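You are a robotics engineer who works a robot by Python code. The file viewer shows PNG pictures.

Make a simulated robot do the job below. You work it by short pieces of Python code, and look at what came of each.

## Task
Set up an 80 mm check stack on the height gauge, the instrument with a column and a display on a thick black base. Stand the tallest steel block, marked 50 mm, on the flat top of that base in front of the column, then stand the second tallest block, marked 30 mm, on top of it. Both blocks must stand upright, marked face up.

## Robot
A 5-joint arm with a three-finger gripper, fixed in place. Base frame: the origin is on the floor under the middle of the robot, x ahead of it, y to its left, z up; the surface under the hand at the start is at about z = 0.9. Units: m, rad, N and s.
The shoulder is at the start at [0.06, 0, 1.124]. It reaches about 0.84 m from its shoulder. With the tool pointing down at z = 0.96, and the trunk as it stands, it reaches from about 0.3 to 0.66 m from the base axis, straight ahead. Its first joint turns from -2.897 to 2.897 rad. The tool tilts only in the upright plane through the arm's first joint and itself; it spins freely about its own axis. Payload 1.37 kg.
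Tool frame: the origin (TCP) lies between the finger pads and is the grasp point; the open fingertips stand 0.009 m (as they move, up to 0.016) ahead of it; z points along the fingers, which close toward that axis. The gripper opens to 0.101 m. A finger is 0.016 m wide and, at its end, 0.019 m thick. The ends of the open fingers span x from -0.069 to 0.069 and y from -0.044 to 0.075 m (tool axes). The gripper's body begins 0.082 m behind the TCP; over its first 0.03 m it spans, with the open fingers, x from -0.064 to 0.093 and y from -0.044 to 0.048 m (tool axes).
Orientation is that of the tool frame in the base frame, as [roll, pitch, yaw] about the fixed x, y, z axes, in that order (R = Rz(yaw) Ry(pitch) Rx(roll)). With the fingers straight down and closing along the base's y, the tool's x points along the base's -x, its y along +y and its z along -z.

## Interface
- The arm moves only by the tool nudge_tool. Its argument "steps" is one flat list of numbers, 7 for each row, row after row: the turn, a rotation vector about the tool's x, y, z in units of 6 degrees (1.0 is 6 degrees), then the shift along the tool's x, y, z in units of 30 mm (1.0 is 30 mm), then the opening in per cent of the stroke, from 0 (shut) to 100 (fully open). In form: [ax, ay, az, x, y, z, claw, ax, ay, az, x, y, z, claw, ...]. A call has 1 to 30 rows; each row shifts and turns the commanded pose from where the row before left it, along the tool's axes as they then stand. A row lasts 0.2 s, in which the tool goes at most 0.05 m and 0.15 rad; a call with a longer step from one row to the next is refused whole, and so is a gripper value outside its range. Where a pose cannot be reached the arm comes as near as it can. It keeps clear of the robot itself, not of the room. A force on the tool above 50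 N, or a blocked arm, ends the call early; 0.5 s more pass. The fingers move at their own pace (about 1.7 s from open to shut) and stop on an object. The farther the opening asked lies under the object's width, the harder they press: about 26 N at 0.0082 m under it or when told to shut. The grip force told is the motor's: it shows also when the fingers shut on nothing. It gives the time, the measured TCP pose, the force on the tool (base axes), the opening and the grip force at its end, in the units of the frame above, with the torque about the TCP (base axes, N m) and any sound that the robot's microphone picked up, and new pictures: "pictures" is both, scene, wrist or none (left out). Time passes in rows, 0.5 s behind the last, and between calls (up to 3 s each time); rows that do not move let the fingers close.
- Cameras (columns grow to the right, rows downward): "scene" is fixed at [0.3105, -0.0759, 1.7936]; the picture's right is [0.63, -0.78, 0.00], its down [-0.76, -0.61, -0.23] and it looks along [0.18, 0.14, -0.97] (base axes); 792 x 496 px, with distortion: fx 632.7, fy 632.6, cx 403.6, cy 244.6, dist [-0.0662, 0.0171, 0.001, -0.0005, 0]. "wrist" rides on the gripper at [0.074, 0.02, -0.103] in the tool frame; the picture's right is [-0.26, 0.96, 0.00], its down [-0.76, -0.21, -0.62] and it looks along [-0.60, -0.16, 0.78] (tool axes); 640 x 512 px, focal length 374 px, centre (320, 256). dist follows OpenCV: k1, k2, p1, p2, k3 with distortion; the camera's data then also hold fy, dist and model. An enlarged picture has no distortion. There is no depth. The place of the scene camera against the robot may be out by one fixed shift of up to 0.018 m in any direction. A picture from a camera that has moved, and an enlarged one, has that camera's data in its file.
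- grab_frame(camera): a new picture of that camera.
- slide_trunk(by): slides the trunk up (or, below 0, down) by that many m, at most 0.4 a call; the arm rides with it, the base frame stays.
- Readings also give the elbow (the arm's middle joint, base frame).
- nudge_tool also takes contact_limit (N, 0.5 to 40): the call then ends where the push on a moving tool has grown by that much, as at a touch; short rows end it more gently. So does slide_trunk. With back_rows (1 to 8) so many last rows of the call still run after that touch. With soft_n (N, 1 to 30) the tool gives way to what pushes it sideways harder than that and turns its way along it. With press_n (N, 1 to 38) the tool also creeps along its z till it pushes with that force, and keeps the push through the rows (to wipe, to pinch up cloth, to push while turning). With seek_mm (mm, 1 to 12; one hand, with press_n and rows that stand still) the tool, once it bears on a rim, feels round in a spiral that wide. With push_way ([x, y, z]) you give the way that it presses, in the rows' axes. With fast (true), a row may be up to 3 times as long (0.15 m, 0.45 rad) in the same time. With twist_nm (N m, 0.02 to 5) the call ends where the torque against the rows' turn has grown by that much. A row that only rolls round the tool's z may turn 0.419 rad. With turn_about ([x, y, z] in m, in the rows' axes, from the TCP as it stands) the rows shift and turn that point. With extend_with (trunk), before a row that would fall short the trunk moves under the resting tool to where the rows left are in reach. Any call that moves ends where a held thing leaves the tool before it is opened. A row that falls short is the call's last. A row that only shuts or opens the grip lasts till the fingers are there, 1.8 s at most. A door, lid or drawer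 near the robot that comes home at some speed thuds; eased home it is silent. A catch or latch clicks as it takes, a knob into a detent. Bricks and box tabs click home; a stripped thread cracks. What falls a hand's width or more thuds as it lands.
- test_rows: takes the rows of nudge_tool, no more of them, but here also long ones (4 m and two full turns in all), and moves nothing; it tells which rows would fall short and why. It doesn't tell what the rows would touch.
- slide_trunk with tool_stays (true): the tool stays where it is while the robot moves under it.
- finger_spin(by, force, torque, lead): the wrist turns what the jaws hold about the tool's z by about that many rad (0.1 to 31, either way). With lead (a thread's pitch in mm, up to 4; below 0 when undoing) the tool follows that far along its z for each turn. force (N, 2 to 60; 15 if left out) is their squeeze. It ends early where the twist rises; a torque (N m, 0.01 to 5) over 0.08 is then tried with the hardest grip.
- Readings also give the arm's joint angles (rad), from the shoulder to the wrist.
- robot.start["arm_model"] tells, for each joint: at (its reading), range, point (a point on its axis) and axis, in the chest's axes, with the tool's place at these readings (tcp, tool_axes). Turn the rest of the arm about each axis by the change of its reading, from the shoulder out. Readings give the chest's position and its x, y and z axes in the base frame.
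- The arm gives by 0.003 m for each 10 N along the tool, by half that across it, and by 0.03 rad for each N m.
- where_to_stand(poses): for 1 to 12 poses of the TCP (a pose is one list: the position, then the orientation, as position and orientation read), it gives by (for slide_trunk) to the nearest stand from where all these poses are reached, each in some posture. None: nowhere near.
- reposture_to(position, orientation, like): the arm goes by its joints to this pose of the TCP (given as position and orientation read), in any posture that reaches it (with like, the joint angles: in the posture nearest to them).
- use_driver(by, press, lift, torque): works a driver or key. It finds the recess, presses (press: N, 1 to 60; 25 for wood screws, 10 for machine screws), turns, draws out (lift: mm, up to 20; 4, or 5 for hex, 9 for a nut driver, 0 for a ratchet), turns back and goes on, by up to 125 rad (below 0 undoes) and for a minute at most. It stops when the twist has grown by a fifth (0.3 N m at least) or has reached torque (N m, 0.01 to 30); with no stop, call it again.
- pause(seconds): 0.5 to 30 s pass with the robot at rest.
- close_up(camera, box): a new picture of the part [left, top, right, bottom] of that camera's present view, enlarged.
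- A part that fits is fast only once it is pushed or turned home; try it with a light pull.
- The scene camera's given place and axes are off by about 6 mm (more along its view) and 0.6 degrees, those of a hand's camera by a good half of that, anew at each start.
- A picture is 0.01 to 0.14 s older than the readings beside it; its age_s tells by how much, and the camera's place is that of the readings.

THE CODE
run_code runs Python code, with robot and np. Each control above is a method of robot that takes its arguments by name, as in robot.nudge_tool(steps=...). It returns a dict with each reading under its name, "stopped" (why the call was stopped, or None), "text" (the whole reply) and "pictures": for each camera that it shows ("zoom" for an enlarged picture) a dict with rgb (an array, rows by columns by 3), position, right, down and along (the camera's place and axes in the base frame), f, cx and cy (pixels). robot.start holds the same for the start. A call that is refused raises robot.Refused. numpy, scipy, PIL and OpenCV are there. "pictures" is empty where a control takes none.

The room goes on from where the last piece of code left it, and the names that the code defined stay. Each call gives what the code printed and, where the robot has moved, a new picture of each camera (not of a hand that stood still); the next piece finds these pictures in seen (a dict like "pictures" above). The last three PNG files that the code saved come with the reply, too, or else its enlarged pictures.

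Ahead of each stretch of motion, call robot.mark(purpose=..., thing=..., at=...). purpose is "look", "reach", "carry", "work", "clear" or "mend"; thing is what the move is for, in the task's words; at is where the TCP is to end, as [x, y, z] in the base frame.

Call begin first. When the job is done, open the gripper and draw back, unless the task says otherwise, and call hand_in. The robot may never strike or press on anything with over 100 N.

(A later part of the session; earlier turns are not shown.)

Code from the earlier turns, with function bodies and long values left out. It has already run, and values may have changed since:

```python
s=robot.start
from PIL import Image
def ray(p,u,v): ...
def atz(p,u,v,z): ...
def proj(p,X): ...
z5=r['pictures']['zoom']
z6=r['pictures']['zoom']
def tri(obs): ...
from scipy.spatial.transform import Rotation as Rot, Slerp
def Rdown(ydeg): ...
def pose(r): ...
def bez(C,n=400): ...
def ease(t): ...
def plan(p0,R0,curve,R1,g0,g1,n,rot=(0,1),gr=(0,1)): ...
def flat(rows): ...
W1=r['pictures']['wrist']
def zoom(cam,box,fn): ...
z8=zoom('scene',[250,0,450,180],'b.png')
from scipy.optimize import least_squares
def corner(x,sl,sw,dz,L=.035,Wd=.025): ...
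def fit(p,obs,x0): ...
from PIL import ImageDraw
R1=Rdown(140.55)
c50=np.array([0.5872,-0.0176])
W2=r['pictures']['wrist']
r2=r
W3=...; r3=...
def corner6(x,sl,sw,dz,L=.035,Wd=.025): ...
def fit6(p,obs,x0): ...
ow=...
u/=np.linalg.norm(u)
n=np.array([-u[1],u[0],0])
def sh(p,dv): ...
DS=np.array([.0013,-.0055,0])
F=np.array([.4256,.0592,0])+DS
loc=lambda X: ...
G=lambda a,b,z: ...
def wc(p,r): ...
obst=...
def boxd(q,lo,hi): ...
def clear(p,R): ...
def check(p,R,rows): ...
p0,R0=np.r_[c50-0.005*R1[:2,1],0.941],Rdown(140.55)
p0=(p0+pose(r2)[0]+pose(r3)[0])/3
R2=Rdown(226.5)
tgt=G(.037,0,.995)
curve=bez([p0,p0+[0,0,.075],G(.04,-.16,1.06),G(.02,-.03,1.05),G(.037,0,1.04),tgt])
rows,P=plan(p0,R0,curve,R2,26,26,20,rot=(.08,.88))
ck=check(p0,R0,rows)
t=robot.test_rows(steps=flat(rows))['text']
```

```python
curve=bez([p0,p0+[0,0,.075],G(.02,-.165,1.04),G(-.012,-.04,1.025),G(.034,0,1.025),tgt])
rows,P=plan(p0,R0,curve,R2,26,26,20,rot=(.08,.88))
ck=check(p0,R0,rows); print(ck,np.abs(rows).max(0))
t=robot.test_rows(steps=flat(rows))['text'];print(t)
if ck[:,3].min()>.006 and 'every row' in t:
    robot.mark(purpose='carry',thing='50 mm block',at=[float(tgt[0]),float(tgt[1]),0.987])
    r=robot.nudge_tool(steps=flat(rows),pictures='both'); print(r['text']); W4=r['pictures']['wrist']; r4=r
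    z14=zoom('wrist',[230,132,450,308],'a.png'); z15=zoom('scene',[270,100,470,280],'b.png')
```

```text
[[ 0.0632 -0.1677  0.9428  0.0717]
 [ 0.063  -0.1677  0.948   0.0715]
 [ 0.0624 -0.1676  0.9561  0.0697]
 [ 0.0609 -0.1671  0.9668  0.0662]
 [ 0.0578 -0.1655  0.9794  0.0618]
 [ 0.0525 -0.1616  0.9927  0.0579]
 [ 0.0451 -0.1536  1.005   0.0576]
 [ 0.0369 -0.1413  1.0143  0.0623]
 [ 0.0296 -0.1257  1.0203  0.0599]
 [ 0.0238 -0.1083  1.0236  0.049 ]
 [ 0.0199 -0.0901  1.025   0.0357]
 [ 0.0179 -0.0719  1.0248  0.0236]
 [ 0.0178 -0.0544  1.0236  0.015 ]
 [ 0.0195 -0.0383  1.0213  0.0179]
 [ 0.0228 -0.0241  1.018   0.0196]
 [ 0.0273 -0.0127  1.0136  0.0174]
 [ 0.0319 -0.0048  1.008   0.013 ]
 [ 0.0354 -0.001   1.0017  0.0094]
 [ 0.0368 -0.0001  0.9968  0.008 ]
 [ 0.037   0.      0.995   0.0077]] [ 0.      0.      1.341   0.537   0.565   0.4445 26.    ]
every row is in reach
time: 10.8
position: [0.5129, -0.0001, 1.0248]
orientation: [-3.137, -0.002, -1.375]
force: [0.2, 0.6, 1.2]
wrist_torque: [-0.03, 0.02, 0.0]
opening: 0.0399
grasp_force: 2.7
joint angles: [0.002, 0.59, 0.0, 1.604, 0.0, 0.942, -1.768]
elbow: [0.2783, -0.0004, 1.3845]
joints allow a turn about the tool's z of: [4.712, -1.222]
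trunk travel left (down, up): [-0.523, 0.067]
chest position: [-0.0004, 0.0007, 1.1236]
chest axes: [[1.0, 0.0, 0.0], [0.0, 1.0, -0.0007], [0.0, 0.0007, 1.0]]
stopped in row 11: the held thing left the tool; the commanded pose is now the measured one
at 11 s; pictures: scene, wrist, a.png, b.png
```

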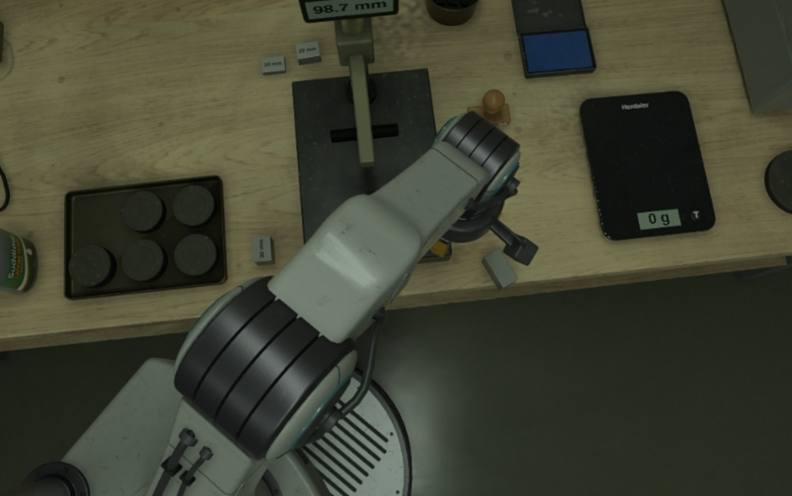

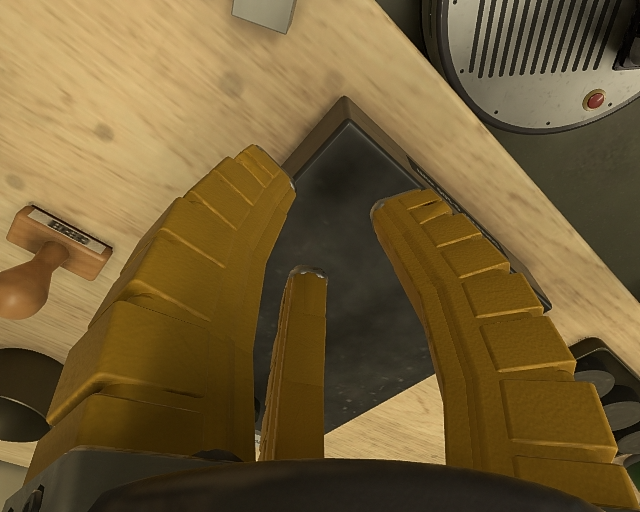

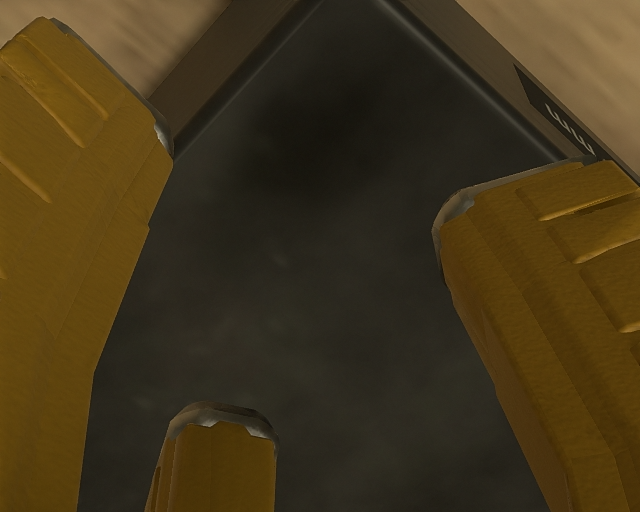

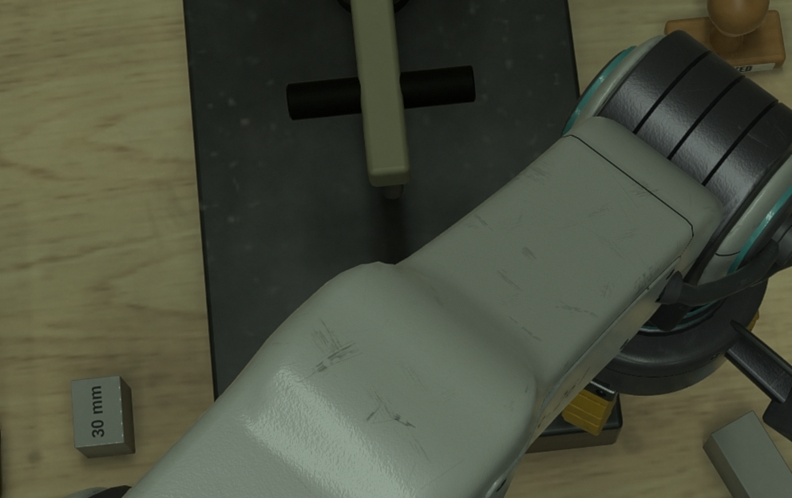

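```python
z16=zoom('scene',[440,228,560,308],'a.png')
z17=zoom('wrist',[190,0,400,168],'b.png')
S5=robot.grab_frame(camera='scene')['pictures']['scene']
z18=zoom('scene',[380,90,620,320],'c.png')
```

```text
at 11 s; pictures: a.png, b.png, c.png
```

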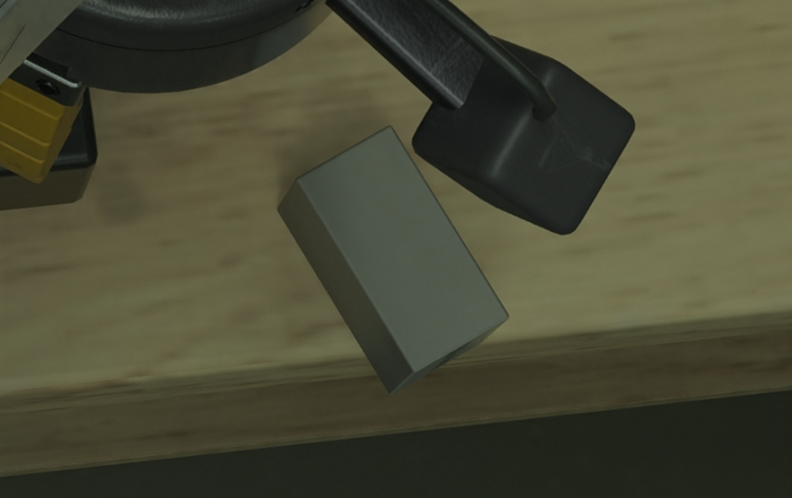

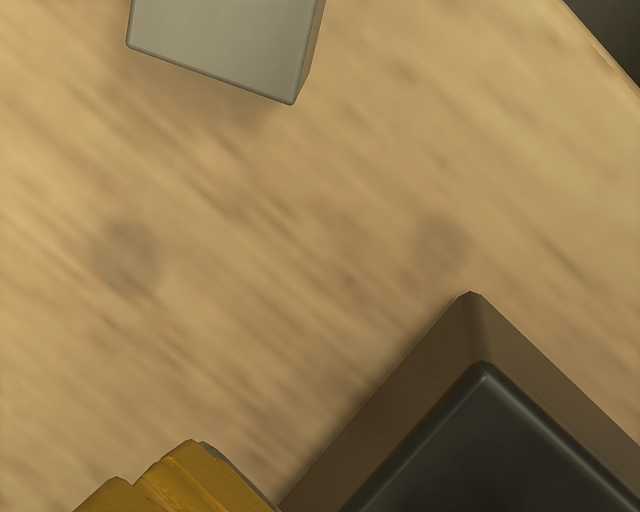

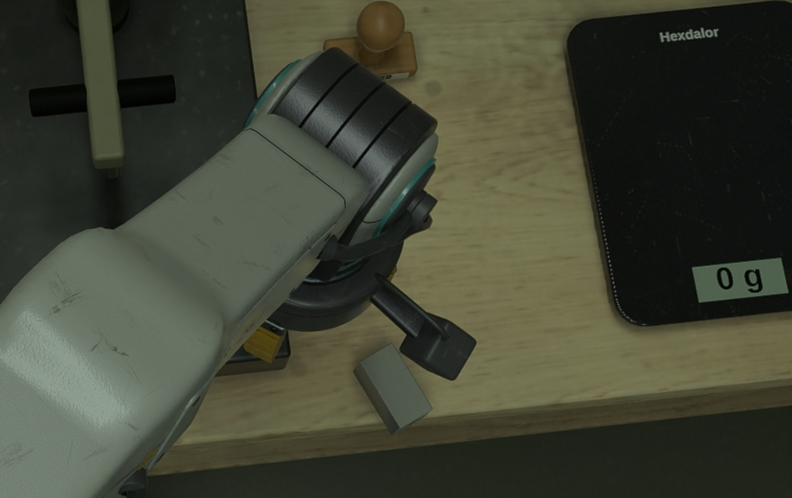

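```python
a=sh(z16,DS)
top=[(298,179),(391,125),(510,316),(414,371)];bot=[(277,208),(390,394)]
for h in (.925,.935):
    T=np.array([atz(a,*q,h) for q in top]); print(h,T,T.mean(0),[round(np.linalg.norm(T[i]-T[(i+1)%4]),4) for i in range(4)])
print([atz(a,*q,.9) for q in bot])
E=[atz(a,*q,.9) for q in ((0,392),(792,312))]; print('edge',E,[loc(e) for e in E])
b=wc(z17,r4); print([atz(b,*q,.935) for q in ((125,47),(294,106))], atz(b,485,366,.945),loc(atz(b,485,366,.945)))
z19=zoom('scene',[485,265,525,295],'a.png')
im=z19['rgb'].astype(float); Image.fromarray(np.clip(im*2.2,0,255).astype('uint8')).save('a.png')
```

```text
0.925 [[ 0.5276 -0.054   0.925 ]
 [ 0.5508 -0.063   0.925 ]
 [ 0.5323 -0.1102  0.925 ]
 [ 0.5088 -0.1008  0.925 ]] [ 0.5299 -0.082   0.925 ] [np.float64(0.0249), np.float64(0.0507), np.float64(0.0253), np.float64(0.0504)]
0.935 [[ 0.5251 -0.0544  0.935 ]
 [ 0.5481 -0.0632  0.935 ]
 [ 0.5297 -0.1098  0.935 ]
 [ 0.5065 -0.1006  0.935 ]] [ 0.5273 -0.082   0.935 ] [np.float64(0.0246), np.float64(0.0501), np.float64(0.025), np.float64(0.0498)]
[array([ 0.5252, -0.0536,  0.9   ]), array([ 0.5067, -0.1003,  0.9   ])]
edge [array([ 0.4509, -0.03  ,  0.9   ]), array([ 0.5802, -0.1613,  0.9   ])] [array([-0.0421, -0.0762,  0.9   ]), array([-0.0433, -0.2604,  0.9   ])]
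[array([ 0.5495, -0.0644,  0.935 ]), array([ 0.526 , -0.0552,  0.935 ])] [ 0.4992 -0.0182  0.945 ] [ 0.0004 -0.1019  0.945 ]
at 11 s; pictures: a.png
```

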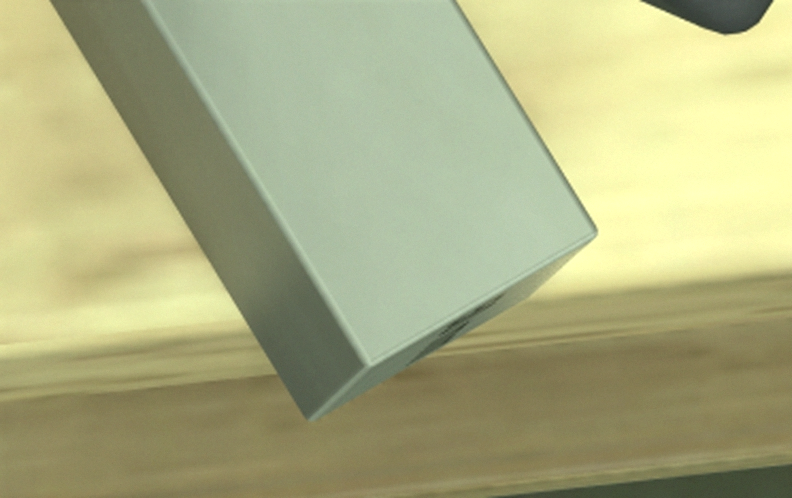

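```python
r=robot.grab_frame(camera='wrist'); print(r['text']); W5=r['pictures']['wrist']
def grid(Wp,rr,fn):
    p,R=pose(rr); b=wc(Wp,rr)
    im=Image.fromarray(Wp['rgb']).resize((1600,1280),Image.LANCZOS); dr=ImageDraw.Draw(im)
    for y in np.arange(.01,.071,.01):
        dr.line([tuple(proj(b,p+R@[.008,y,z])*2.5) for z in np.arange(-.08,.021,.01)],fill='cyan'); dr.text(tuple(proj(b,p+R@[.008,y,.022])*2.5),'%d'%round(y*1000),fill='white')
    for z in np.arange(-.08,.021,.01):
        dr.line([tuple(proj(b,p+R@[.008,y,z])*2.5) for y in np.arange(.01,.071,.01)],fill='red'); dr.text(tuple(proj(b,p+R@[.008,.007,z])*2.5),'%d'%round(z*1000),fill='white')
    im.crop((600,300,1600,1280)).save(fn)
grid(W3,r3,'a.png');grid(W5,r4,'b.png');grid(W2,r2,'c.png')
```

```text
taken
at 11 s; pictures: a.png, b.png, c.png
```

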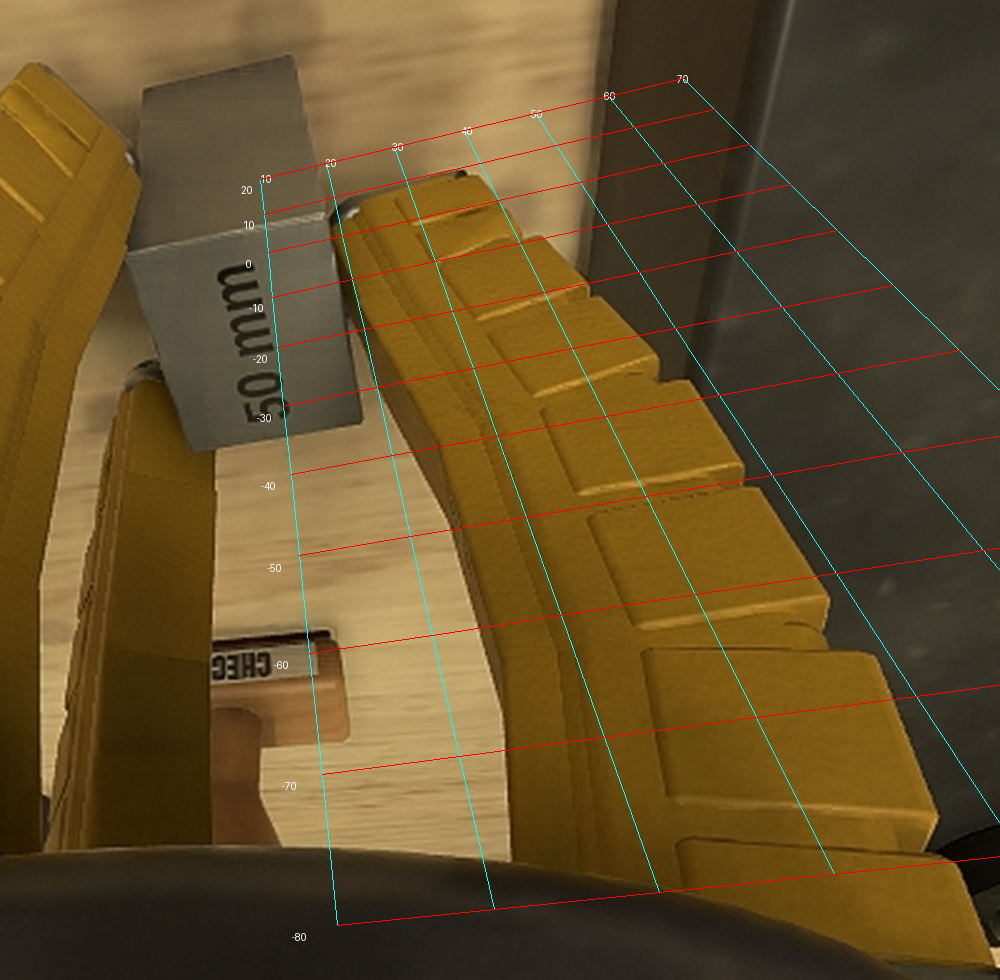

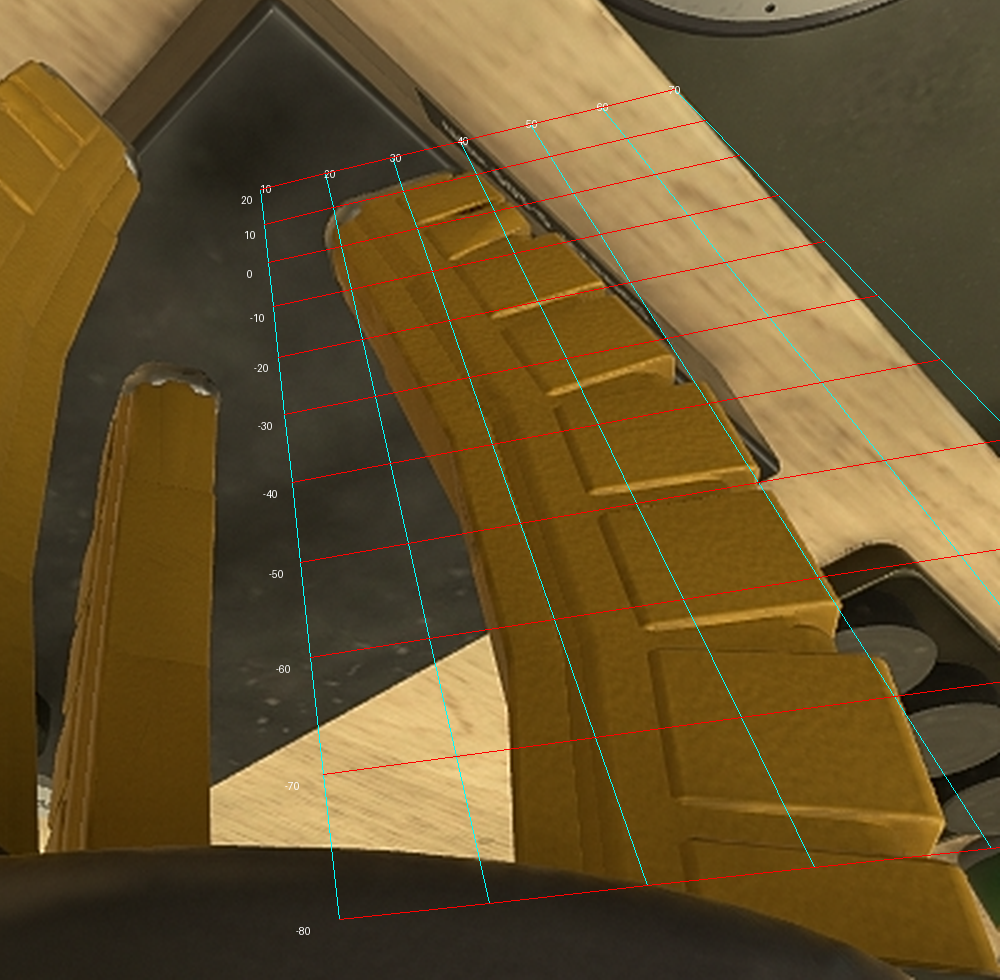

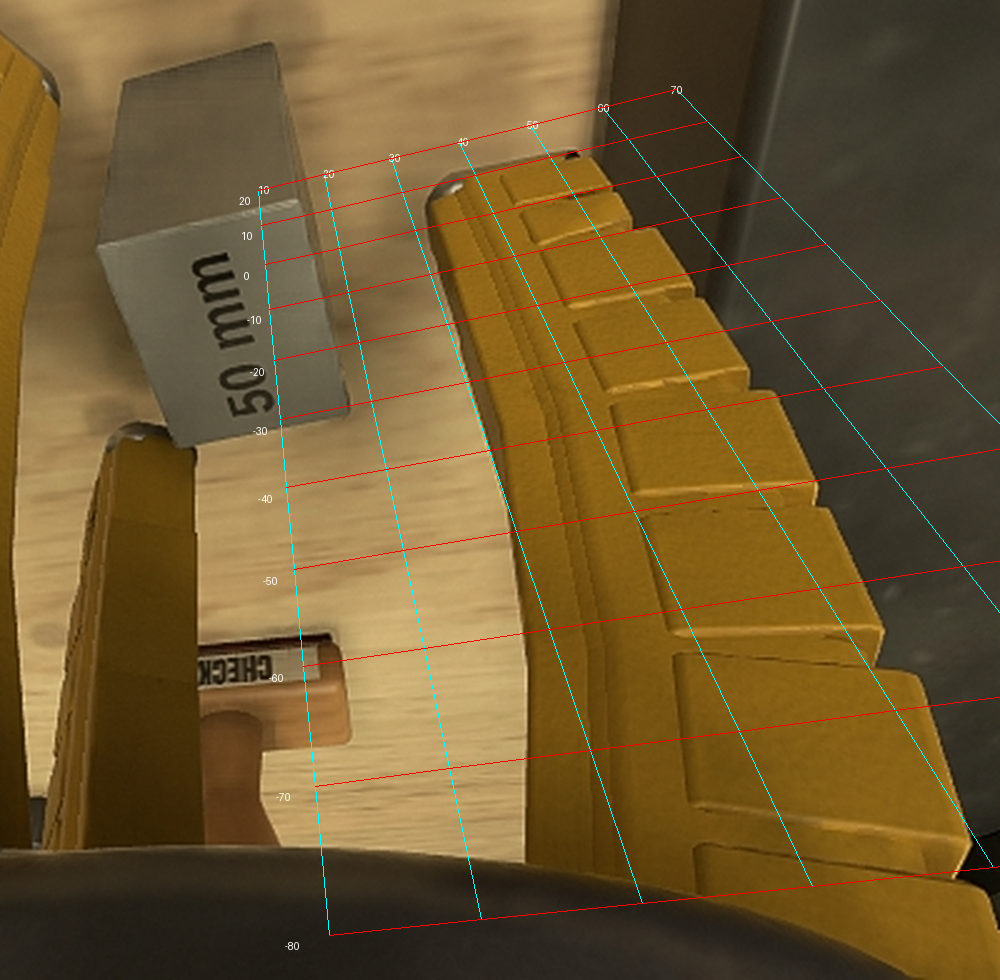

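```python
AM=s['arm_model']
def fk(q,chest=(0,0.0007,1.1236)):
    T=np.eye(4);pts=[]
    for i in range(7):
        pt=np.array(AM['point'][i]);ax=np.array(AM['axis'][i])
        pts.append((T@np.r_[pt,1])[:3]+chest)
        if np.linalg.norm(ax)>.5:
            Rr=Rot.from_rotvec(ax/np.linalg.norm(ax)*(q[i]-AM['at'][i])).as_matrix();M=np.eye(4);M[:3,:3]=Rr;M[:3,3]=pt-Rr@pt;T=T@M
    return (T@np.r_[AM['tcp'],1])[:3]+chest,T[:3,:3]@np.array(AM['tool_axes']).T,np.array(pts)
print(fk(r4['joint angles'])[0],r4['position'])
def az(p): return np.arctan2(p[1]-0.0,p[0]-0.06)
def Rt(p,tilt,rel=0):
    a=az(p); ax=np.array([np.sin(a),-np.cos(a),0])
    return Rot.from_rotvec(ax*np.radians(tilt)).as_matrix()@Rdown(np.degrees(a)+rel)
idx=[0,1,3,5,6]
def ik(p,R,dz=0,q0=None):
    def full(x):
        q=np.zeros(7);q[idx]=x;return q
    def f(x):
        P_,R_,_=fk(full(x),(0,.0007,1.1236+dz)); return np.r_[P_-p,.2*Rot.from_matrix(R_@R.T).as_rotvec()]
    o=least_squares(f,[-az(p),.8,2,-1,1.57] if q0 is None else np.array(q0)[idx]); return full(o.x),np.linalg.norm(o.fun)
for nm,p in (('centre',G(.035,0,1.0)),('right',G(.035,-.06,1.0)),('table',np.array([.58,-.03,.96]))):
    for tilt in (60,75,90):
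        R=Rt(p,tilt)
        print(nm,tilt,[ (dz,ik(p,R,dz)[0][[1,3,5]].round(2).tolist()) for dz in (.06,0,-.1,-.2,-.3,-.35)])
        print('   ',robot.where_to_stand(poses=[flat(np.r_[p,Rot.from_matrix(R).as_euler('xyz')])])['text'])
```

```text
[ 0.5127 -0.0012  1.0247] [0.5129, -0.0001, 1.0248]
centre 60 [(0.06, [0.9, 2.72, -1.52]), (0, [0.6, 2.76, -1.27]), (-0.1, [0.12, 2.68, -0.71]), (-0.2, [-0.18, 2.46, -0.18]), (-0.3, [-0.3, 2.15, 0.24]), (-0.35, [-0.31, 1.97, 0.43])]
    by: -0.2
centre 75 [(0.06, [1.19, 2.7, -2.06]), (0, [0.93, 2.81, -1.9]), (-0.1, [0.37, 2.84, -1.38]), (-0.2, [-0.1, 2.67, -0.74]), (-0.3, [-0.33, 2.39, -0.23]), (-0.35, [-0.37, 2.23, -0.02])]
    by: -0.3
centre 90 [(0.06, [1.42, 2.57, -2.42]), (0, [1.21, 2.73, -2.37]), (-0.1, [0.74, 2.88, -2.04]), (-0.2, [0.14, 2.82, -1.39]), (-0.3, [-0.24, 2.59, -0.78]), (-0.35, [-0.34, 2.45, -0.53])]
    by: -0.4
right 60 [(0.06, [0.85, 2.59, -1.35]), (0, [0.6, 2.63, -1.13]), (-0.1, [0.2, 2.56, -0.66]), (-0.2, [-0.07, 2.36, -0.19]), (-0.3, [-0.19, 2.06, 0.22]), (-0.35, [-0.2, 1.88, 0.41])]
    by: -0.1
right 75 [(0.06, [1.11, 2.59, -1.87]), (0, [0.86, 2.68, -1.71]), (-0.1, [0.39, 2.7, -1.26]), (-0.2, [-0.0, 2.56, -0.73]), (-0.3, [-0.21, 2.3, -0.26]), (-0.35, [-0.26, 2.14, -0.05])]
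    by: -0.2
right 90 [(0.06, [1.34, 2.48, -2.24]), (0, [1.13, 2.61, -2.17]), (-0.1, [0.69, 2.74, -1.86]), (-0.2, [0.21, 2.69, -1.33]), (-0.3, [-0.13, 2.49, -0.79]), (-0.35, [-0.22, 2.36, -0.56])]
    by: -0.3
table 60 [(0.06, [0.98, 2.23, -1.11]), (0, [0.79, 2.28, -0.98]), (-0.1, [0.47, 2.28, -0.66]), (-0.2, [0.23, 2.15, -0.29]), (-0.3, [0.09, 1.92, 0.09]), (-0.35, [0.05, 1.77, 0.27])]
    by: 0.0
table 75 [(0.06, [1.17, 2.22, -1.56]), (0, [0.97, 2.32, -1.46]), (-0.1, [0.62, 2.39, -1.18]), (-0.2, [0.31, 2.33, -0.81]), (-0.3, [0.09, 2.15, -0.41]), (-0.35, [0.03, 2.02, -0.21])]
    by: 0.0
table 90 [(0.06, [1.36, 2.11, -1.9]), (0, [1.17, 2.25, -1.85]), (-0.1, [0.83, 2.39, -1.66]), (-0.2, [0.48, 2.41, -1.32]), (-0.3, [0.19, 2.3, -0.92]), (-0.35, [0.09, 2.2, -0.72])]
    by: 0.0
at 11 s; pictures: scene, wrist
```

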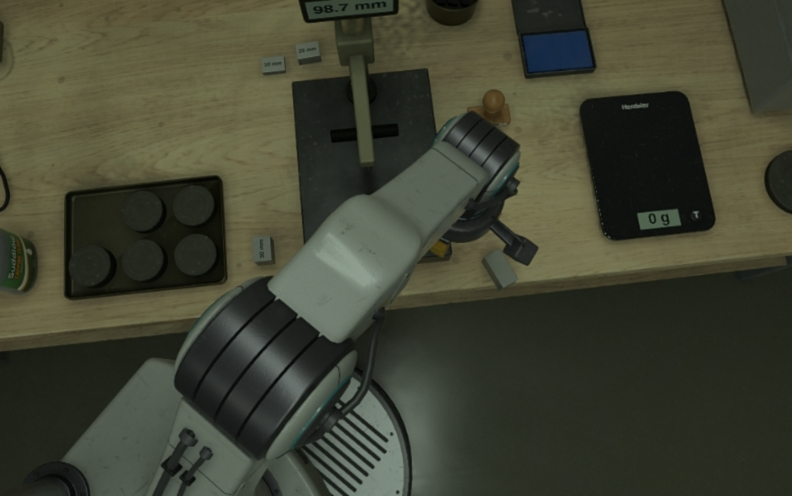

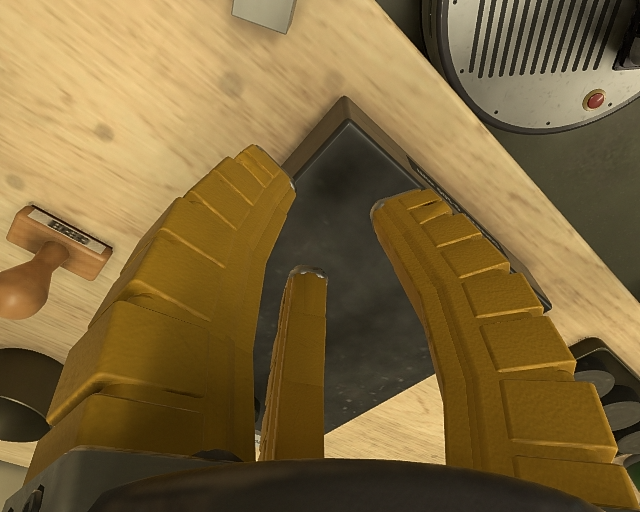

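```python
p0,R0=pose(r4)
cL=np.array([.5277,-.0824]); m=np.array([np.cos(np.radians(248.3)),np.sin(np.radians(248.3))])
R3=Rdown(246.8)
tgt=np.r_[cL+.028*m,.968]
curve=bez([p0,[.514,-.06,1.03],[tgt[0],tgt[1],1.02],tgt])
rows,P=plan(p0,R0,curve,R3,40,62,12,rot=(0,.92),gr=(0,.6))
print(check(p0,R0,rows)[:,3].min(),np.abs(rows).max(0))
t=robot.test_rows(steps=flat(rows))['text'];print(t)
if 'every row' in t:
    robot.mark(purpose='mend',thing='50 mm block',at=[float(tgt[0]),float(tgt[1]),0.924])
    r=robot.nudge_tool(steps=flat(rows),pictures='both'); print(r['text']); W6=r['pictures']['wrist']; r6=r; cmd=(tgt,R3)
    z20=zoom('wrist',[150,90,400,290],'a.png')
```

```text
0.04142374593538819 [ 0.0042  0.0053  1.2552  0.4921  0.3378  0.4213 62.    ]
every row is in reach
time: 13.8
position: [0.5184, -0.1084, 0.9679]
orientation: [3.141, 0.007, -0.403]
force: [0.3, -0.3, 0.5]
wrist_torque: [0.01, -0.03, 0.02]
opening: 0.0623
grasp_force: 2.8
joint angles: [0.234, 0.73, 0.0, 1.569, 0.0, 0.848, -2.972]
elbow: [0.3091, -0.0599, 1.3497]
joints allow a turn about the tool's z of: [5.934, 0.0]
trunk travel left (down, up): [-0.523, 0.067]
chest position: [-0.0002, 0.0004, 1.1236]
chest axes: [[1.0, 0.0, -0.0002], [0.0, 1.0, -0.0004], [0.0002, 0.0004, 1.0]]
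at 14 s; pictures: scene, wrist, a.png
```

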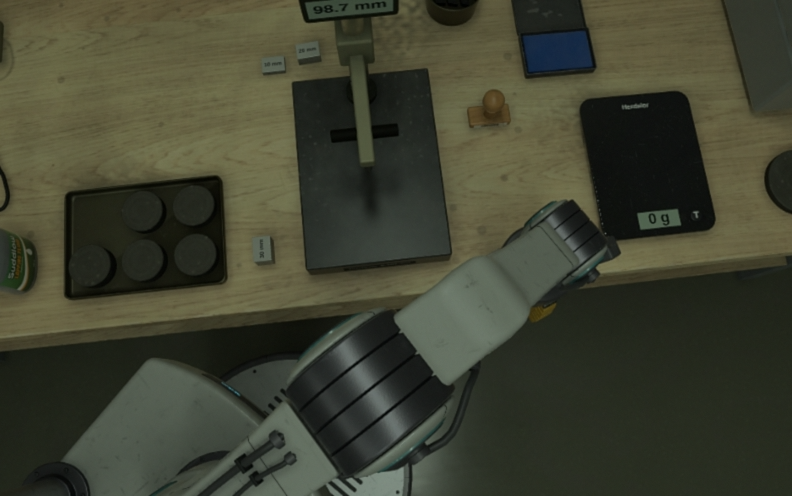

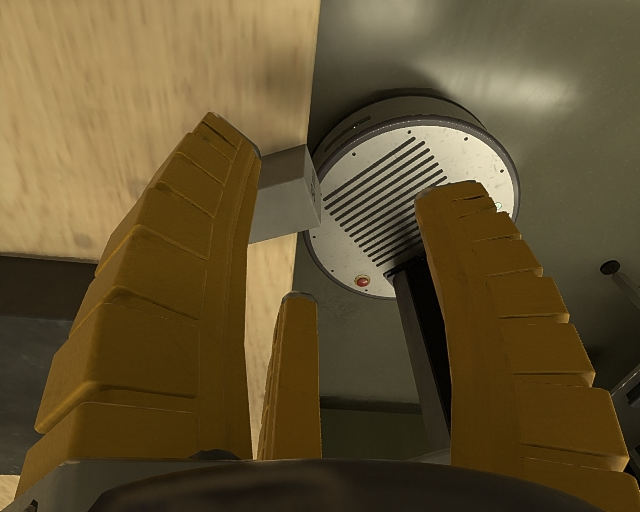

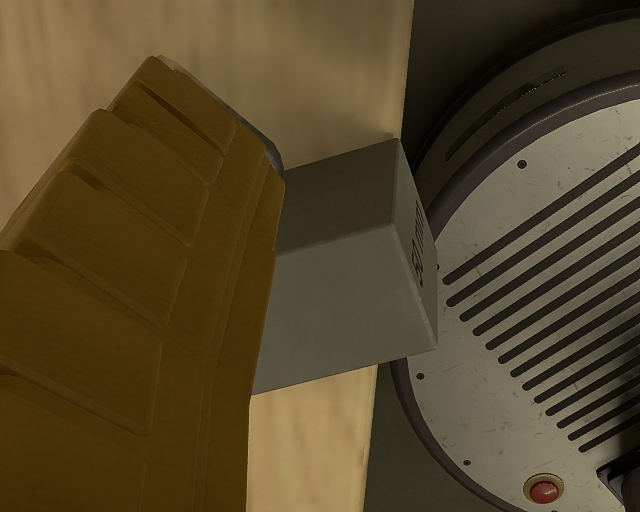

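```python
b=wc(z20,r6);p,R=pose(r6)
pts=[atz(b,393,222,.9345),atz(b,437,349,.9345),atz(b,398,137,.8995),atz(b,275,254,.9345),atz(b,252,395,.9345)]
print(np.array(pts)); print((np.array(pts)-p)@R)
print('cam in tool',(np.array(z20['position'])-p)@R, (np.array(W3['position'])-pose(r3)[0])@pose(r3)[1],(np.array(W2['position'])-pose(r2)[0])@pose(r2)[1])
im=Image.fromarray(W6['rgb']).resize((1920,1536),Image.LANCZOS); dr=ImageDraw.Draw(im); b=wc(W6,r6)
for ang in (90,210,330):
    a=np.radians(ang); e=np.array([np.cos(a),np.sin(a),0]); t=np.array([-np.sin(a),np.cos(a),0])
    for zz,col in ((0.012,'red'),(-0.010,'cyan')):
        q=[proj(b,p+R@(e*rr+t*tt+[0,0,zz]))*3 for rr,tt in ((.032,-.008),(.032,.008),(.053,.008),(.053,-.008),(.032,-.008))]
        dr.line([tuple(k) for k in q],fill=col,width=1)
im.crop((500,280,1550,1100)).save('a.png')
```

```text
[[ 0.5321 -0.1092  0.9345]
 [ 0.5089 -0.0996  0.9345]
 [ 0.5321 -0.1088  0.8995]
 [ 0.5397 -0.0906  0.9345]
 [ 0.5218 -0.0674  0.9345]]
[[ 0.0132 -0.0047  0.0333]
 [-0.0119 -0.0044  0.0335]
 [ 0.0132 -0.005   0.0683]
 [ 0.0128 -0.0247  0.0333]
 [-0.0127 -0.039   0.0335]]
cam in tool [ 0.0733  0.0199 -0.1049] [ 0.0714  0.0191 -0.1041] [ 0.0736  0.0204 -0.1041]
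at 14 s; pictures: a.png
```

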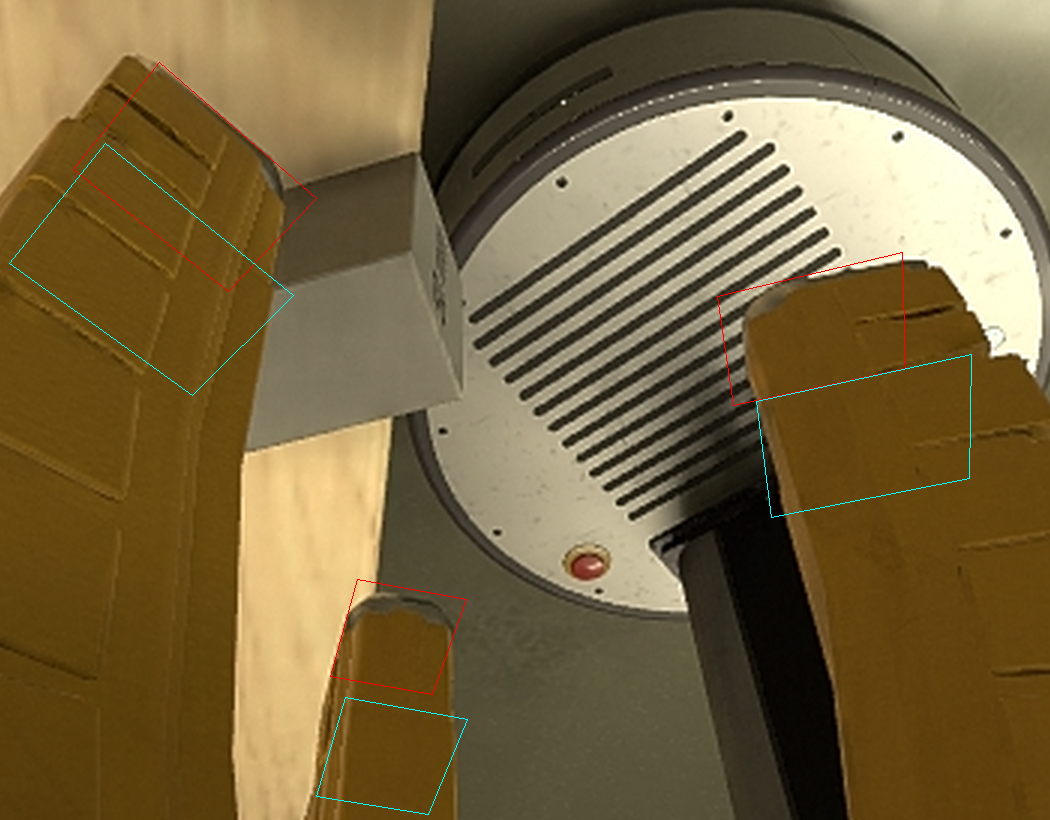

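```python
p0,R0=pose(r6); R0=R3
tgt=p0+R3@[0.0003,-.001,0]; tgt[2]=.922
rows,P=plan(p0,R0,bez([p0,tgt]),R3,62,54,6)
rows=np.vstack([rows,[0,0,0,0,0,0,28]])
r=robot.nudge_tool(steps=flat(rows),pictures='wrist'); print(r['text']); W7=r['pictures']['wrist']; r7=r; cmd=(tgt,R3)
z21=zoom('wrist',[170,120,420,320],'a.png')
if not r['stopped'] and r['grasp_force']>9:
    p0=tgt; tgt=p0+np.r_[-m*.012,.015]
    rows,P=plan(p0,R3,bez([p0,p0+[0,0,.004],tgt]),R3,28,28,6)
    robot.mark(purpose='mend',thing='50 mm block',at=flat(tgt))
    r=robot.nudge_tool(steps=flat(rows),pictures='wrist'); print(r['text']); W8=r['pictures']['wrist']; r8=r; cmd=(tgt,R3)
    z22=zoom('wrist',[170,120,420,320],'b.png')
```

```text
time: 16.0
position: [0.5187, -0.1074, 0.923]
orientation: [3.139, 0.008, -0.402]
force: [-1.1, -0.3, 0.9]
wrist_torque: [0.0, -0.01, 0.02]
opening: 0.0285
grasp_force: 6.7
joint angles: [0.23, 0.815, 0.0, 1.595, 0.0, 0.738, -2.969]
elbow: [0.3215, -0.0634, 1.3317]
joints allow a turn about the tool's z of: [5.934, 0.0]
trunk travel left (down, up): [-0.523, 0.067]
chest position: [-0.0002, 0.0004, 1.1236]
chest axes: [[1.0, 0.0, -0.0002], [0.0, 1.0, -0.0004], [0.0002, 0.0004, 1.0]]
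at 16 s; pictures: scene, wrist, a.png
```

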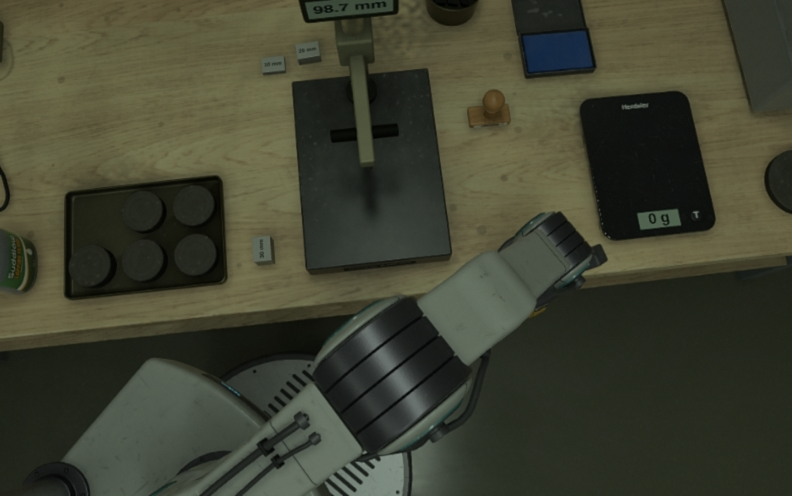

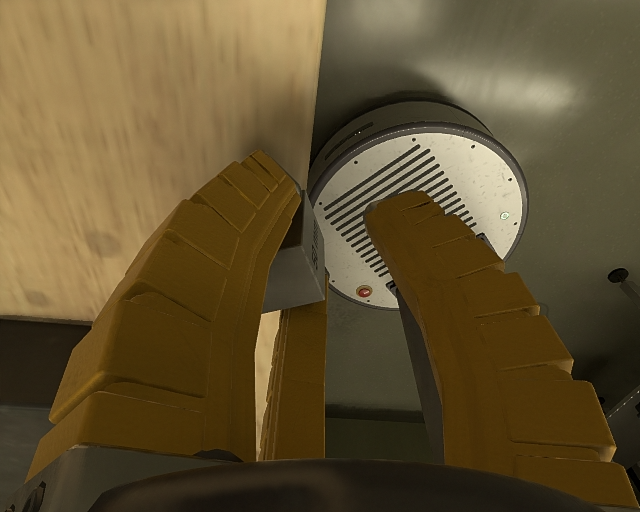

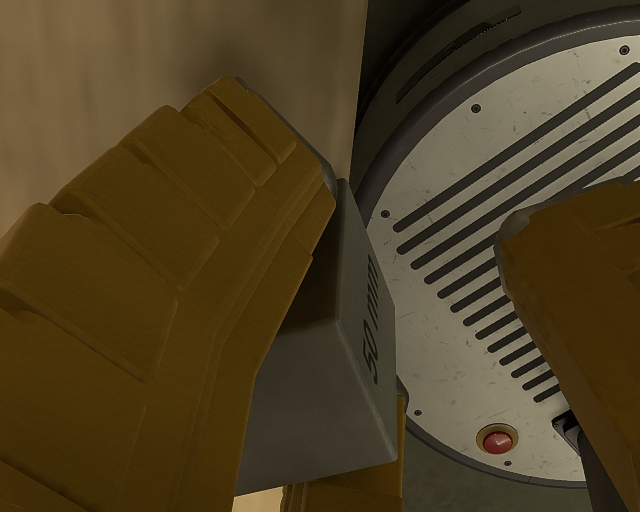

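```python
b=wc(z21,r7);p,R=pose(r7)
pts=[atz(b,335,319,.9345),atz(b,397,462,.9345),atz(b,344,179,.8995)]
print((np.array(pts)-p)@R)
r=robot.nudge_tool(steps=[0,0,0,0,0,0,24],pictures='wrist'); print(r['text']); W7=r['pictures']['wrist']; r7=r
z21=zoom('wrist',[170,120,420,320],'a.png')
if not r['stopped'] and r['grasp_force']>11:
    p0=cmd[0]; tgt=p0+np.r_[-m*.012,.015]
    rows,P=plan(p0,R3,bez([p0,p0+[0,0,.004],tgt]),R3,24,24,6)
    robot.mark(purpose='mend',thing='50 mm block',at=flat(tgt))
    r=robot.nudge_tool(steps=flat(rows),pictures='wrist'); print(r['text']); W8=r['pictures']['wrist']; r8=r; cmd=(tgt,R3)
    z22=zoom('wrist',[170,120,420,320],'b.png')
```

```text
[[ 0.0135 -0.0033 -0.0116]
 [-0.012  -0.0024 -0.0114]
 [ 0.0135 -0.0034  0.0234]]
time: 21.2
position: [0.5185, -0.1074, 0.9234]
orientation: [3.141, 0.004, -0.403]
force: [0.5, 1.9, 3.1]
mean force: [1.3, 1.14, 2.29]
wrist_torque: [0.02, -0.05, -0.03]
opening: 0.0265
grasp_force: 12.7
joint angles: [0.232, 0.813, 0.0, 1.599, 0.0, 0.735, -2.969]
elbow: [0.3211, -0.0622, 1.3311]
joints allow a turn about the tool's z of: [5.934, 0.0]
trunk travel left (down, up): [-0.523, 0.067]
chest position: [-0.0001, 0.0005, 1.1236]
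chest axes: [[1.0, 0.0, -0.0002], [0.0, 1.0, -0.0005], [0.0002, 0.0005, 1.0]]
time: 22.9
position: [0.5223, -0.0958, 0.9371]
orientation: [3.141, 0.005, -0.403]
force: [-0.6, -0.2, -1.5]
wrist_torque: [-0.03, 0.02, 0.01]
opening: 0.026
grasp_force: 11.4
joint angles: [0.206, 0.792, 0.0, 1.578, 0.0, 0.775, -2.944]
elbow: [0.3218, -0.0564, 1.3349]
joints allow a turn about the tool's z of: [5.934, 0.0]
trunk travel left (down, up): [-0.523, 0.067]
chest position: [-0.0, 0.0003, 1.1236]
chest axes: [[1.0, 0.0, -0.0003], [0.0, 1.0, -0.0004], [0.0003, 0.0004, 1.0]]
at 23 s; pictures: scene, wrist, a.png, b.png
```

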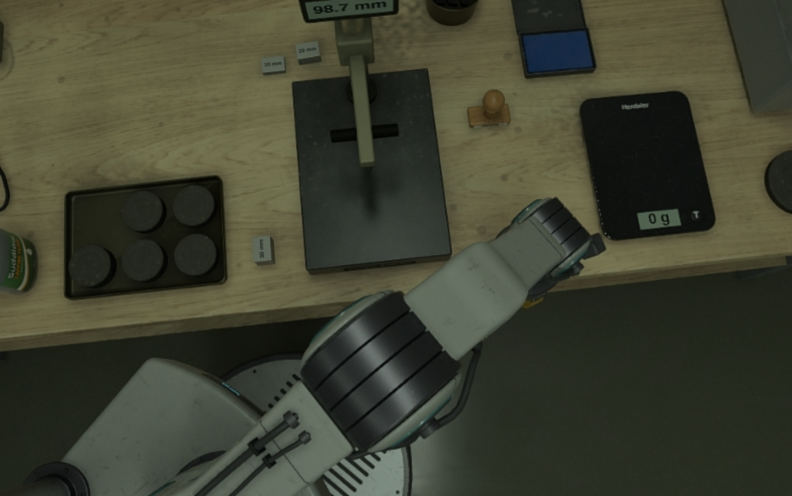

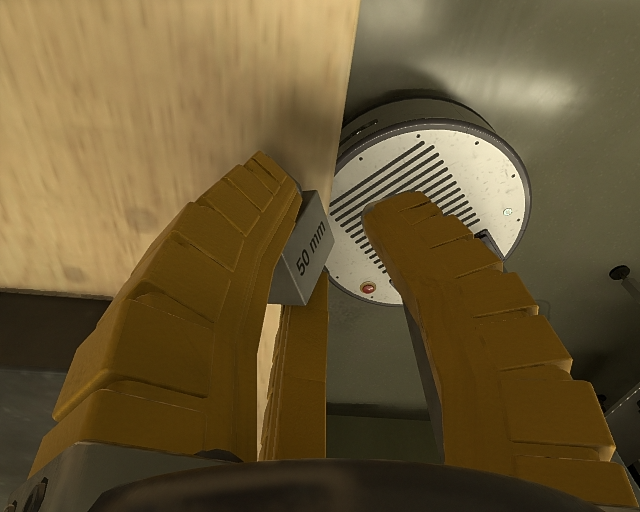

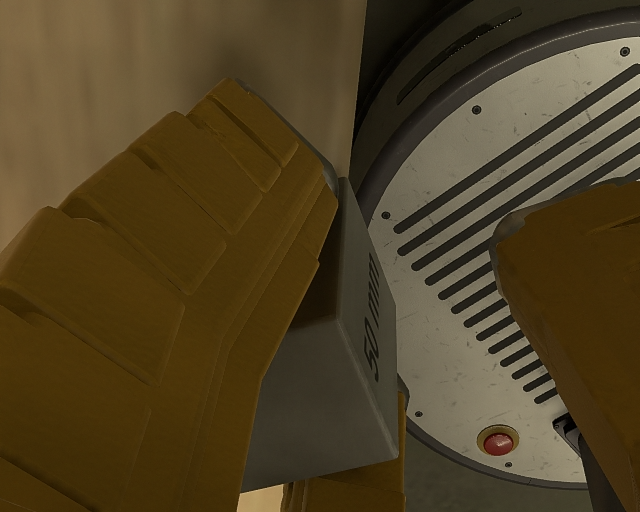

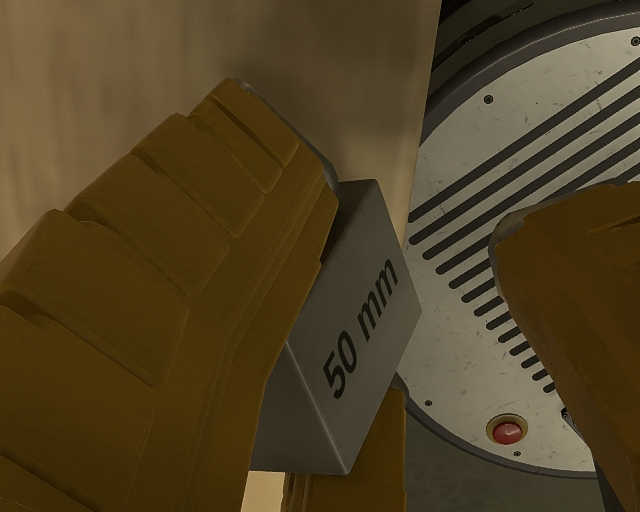

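```python
def toolcam(Wp,rr):
    p,R=pose(rr); q=dict(Wp)
    q['position']=np.array([.0772,.0199,-.1043])
    for k in('right','down','along'): q[k]=np.array(Wp[k])@R
    return q
def bpt(x,sx,sl,dd):
    # x: centre of marked face (tool), angle th (0 lying, 90 upright), yaw
    th=x[3]; mm=np.array([0,np.cos(th),-np.sin(th)]); up=np.array([0,-np.sin(th),-np.cos(th)])
    return np.array(x[:3])+Rot.from_euler('z',x[4]).as_matrix()@(np.array([sx*.0125,0,0])+sl*.0175*up-dd*mm)
def fitp(Wp,rr,obs,th0):
    c=toolcam(Wp,rr)
    o=least_squares(lambda x:np.r_[np.concatenate([proj(c,bpt(x,*k))-uv for k,uv in obs]),(x[0]-.0005)*2000],[0,-.003,.005,np.radians(th0),0])
    x=o.x; p,R=pose(rr)
    print('face centre',x[:3],'th',np.degrees(x[3:]),'res',np.abs(o.fun).max().round(1),'low edges',[(p+R@bpt(x,0,sl,.05)) for sl in(-1,1)])
    return x
xa=fitp(z21,r7,[((1,-1,0),(346,177)),((1,1,0),(337,317)),((-1,1,0),(399,459)),((-1,-1,0),(397,304))],0)
xb=fitp(z22,r8,[((1,-1,0),(375,179)),((-1,-1,0),(422,311)),((-1,1,0),(347,474)),((1,1,0),(282,333))],20)
def R2d(th): return np.array([[np.cos(th),-np.sin(th)],[-np.sin(th),-np.cos(th)]])
k=np.linalg.solve(R2d(xa[3])-R2d(xb[3]),xb[1:3]-xa[1:3]); print('pivot in block (along, up)',k,'in tool',xa[1:3]+R2d(xa[3])@k)
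```

```text
face centre [ 0.0006 -0.0031  0.0054] th [ 0.1495 -2.6371] res 2.3 low edges [array([ 0.5376, -0.058 ,  0.9003]), array([ 0.5378, -0.0579,  0.9353])]
face centre [ 0.0003 -0.0044  0.0041] th [19.4052 -1.4858] res 1.2 low edges [array([ 0.5394, -0.0534,  0.8999]), array([ 0.5438, -0.0426,  0.9329])]
pivot in block (along, up) [-0.0047 -0.0032] in tool [-0.0078  0.0087]
at 23 s; pictures: none, as the robot has not moved
```

```python
def arc(p0,th0,th1,al,up,dirn,extra):
    th=np.radians(np.linspace(th0,th1,100)); h=al*np.sin(th)+up*np.cos(th); x=al*np.cos(th)-up*np.sin(th)
    return p0+np.outer(h-h[0],[0,0,1])+np.outer(x-x[0],dirn)+np.outer(np.linspace(0,1,100),extra)
p0,R0=cmd
R4=Rdown(240)
curve=arc(p0,19.4,55,.040,.014,Rdown(243)[:,1],R4@[.008,-.003,0])
rows,P=plan(p0,R0,curve,R4,24,24,8)
robot.mark(purpose='mend',thing='50 mm block',at=flat(curve[-1]))
r=robot.nudge_tool(steps=flat(rows),pictures='wrist'); print(r['text']); W9=r['pictures']['wrist']; r9=r; cmd=(curve[-1],R4)
z23=zoom('wrist',[170,120,420,320],'b.png')
```

```text
time: 24.8
position: [0.5406, -0.0786, 0.9516]
orientation: [3.14, 0.003, -0.524]
force: [-1.2, -0.9, -1.7]
wrist_torque: [-0.03, 0.01, 0.01]
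opening: 0.026
grasp_force: 12.1
joint angles: [0.164, 0.801, 0.0, 1.492, 0.0, 0.852, -2.782]
elbow: [0.3225, -0.0412, 1.3356]
joints allow a turn about the tool's z of: [5.76, -0.175]
trunk travel left (down, up): [-0.523, 0.067]
chest position: [-0.0001, 0.0004, 1.1236]
chest axes: [[1.0, 0.0, -0.0003], [0.0, 1.0, -0.0005], [0.0003, 0.0005, 1.0]]
at 25 s; pictures: scene, wrist, b.png
```

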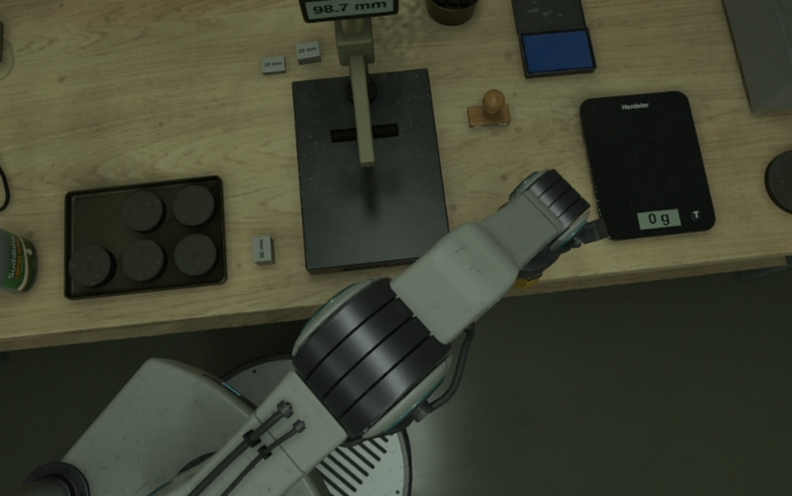

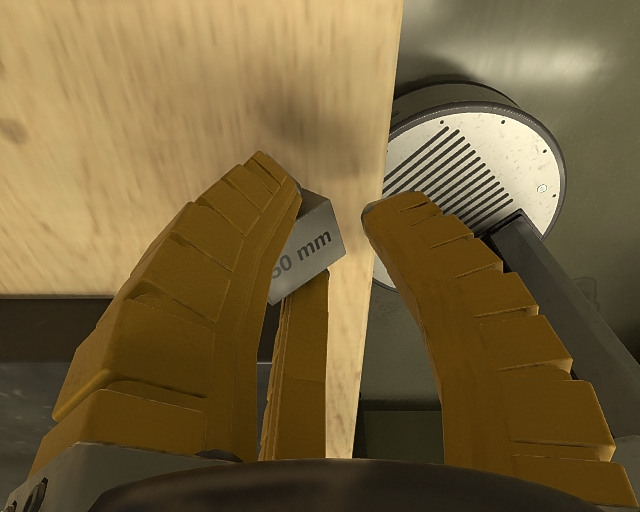

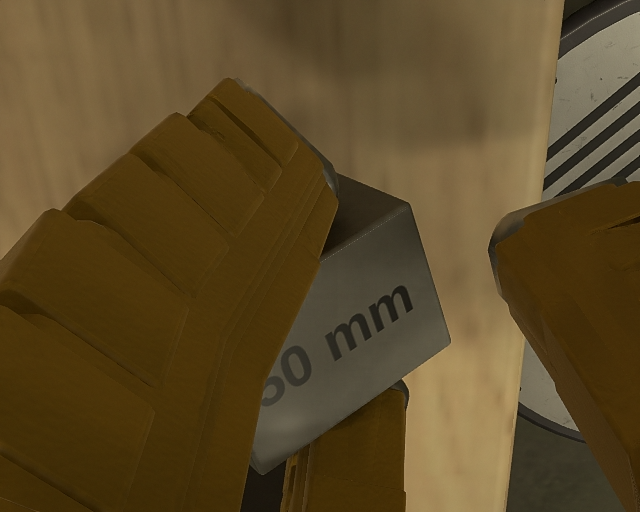

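```python
xc=fitp(z23,r9,[((1,-1,0),(410,203)),((-1,-1,0),(452,342)),((-1,1,0),(263,476))],50)
k=np.linalg.solve(R2d(xb[3])-R2d(xc[3]),xc[1:3]-xb[1:3]); print('pivot in block (along, up)',k,'in tool',xb[1:3]+R2d(xb[3])@k)
for x in (xa,xb,xc): print([np.linalg.solve(R2d(x[3]),np.array(c)-x[1:3]) for c in ([-.013,.006],[-.010,.008])])
```

```text
face centre [ 0.0006 -0.0077  0.    ] th [54.132  -0.5118] res 0.1 low edges [array([ 0.5522, -0.0591,  0.9008]), array([ 0.5662, -0.0344,  0.9212])]
pivot in block (along, up) [-0.0087 -0.0004] in tool [-0.0125  0.0073]
[array([-0.01  , -0.0005]), array([-0.007 , -0.0026])]
[array([-0.0088,  0.001 ]), array([-0.0066, -0.0019])]
[array([-0.008 ,  0.0008]), array([-0.0078, -0.0028])]
at 25 s; pictures: none, as the robot has not moved
```

```python
p0,R0=cmd
curve=arc(p0,54,90,.0413,.0171,R4[:,1],R4@[0,-.001,0])
curve[:,2]-=.0013*np.clip(np.linspace(0,4,100),0,1)
rows,P=plan(p0,R0,curve,R4,24,24,8)
robot.mark(purpose='mend',thing='50 mm block',at=flat(curve[-1]))
r=robot.nudge_tool(steps=flat(rows),pictures='wrist'); print(r['text']); W10=r['pictures']['wrist']; r10=r; cmd=(curve[-1],R4)
z24=zoom('wrist',[170,120,420,320],'b.png')
```

```text
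time: 26.6
position: [0.5542, -0.0549, 0.9501]
orientation: [3.14, 0.001, -0.524]
force: [-0.8, -1.4, 3.0]
wrist_torque: [0.0, -0.02, -0.02]
opening: 0.0265
grasp_force: 12.7
joint angles: [0.11, 0.831, 0.0, 1.435, 0.0, 0.878, -2.728]
elbow: [0.3289, -0.0311, 1.3265]
joints allow a turn about the tool's z of: [5.585, -0.175]
trunk travel left (down, up): [-0.523, 0.067]
chest position: [-0.0004, 0.0003, 1.1236]
chest axes: [[1.0, -0.0002, 0.0001], [0.0002, 1.0, -0.0004], [-0.0001, 0.0004, 1.0]]
at 27 s; pictures: scene, wrist, b.png
```

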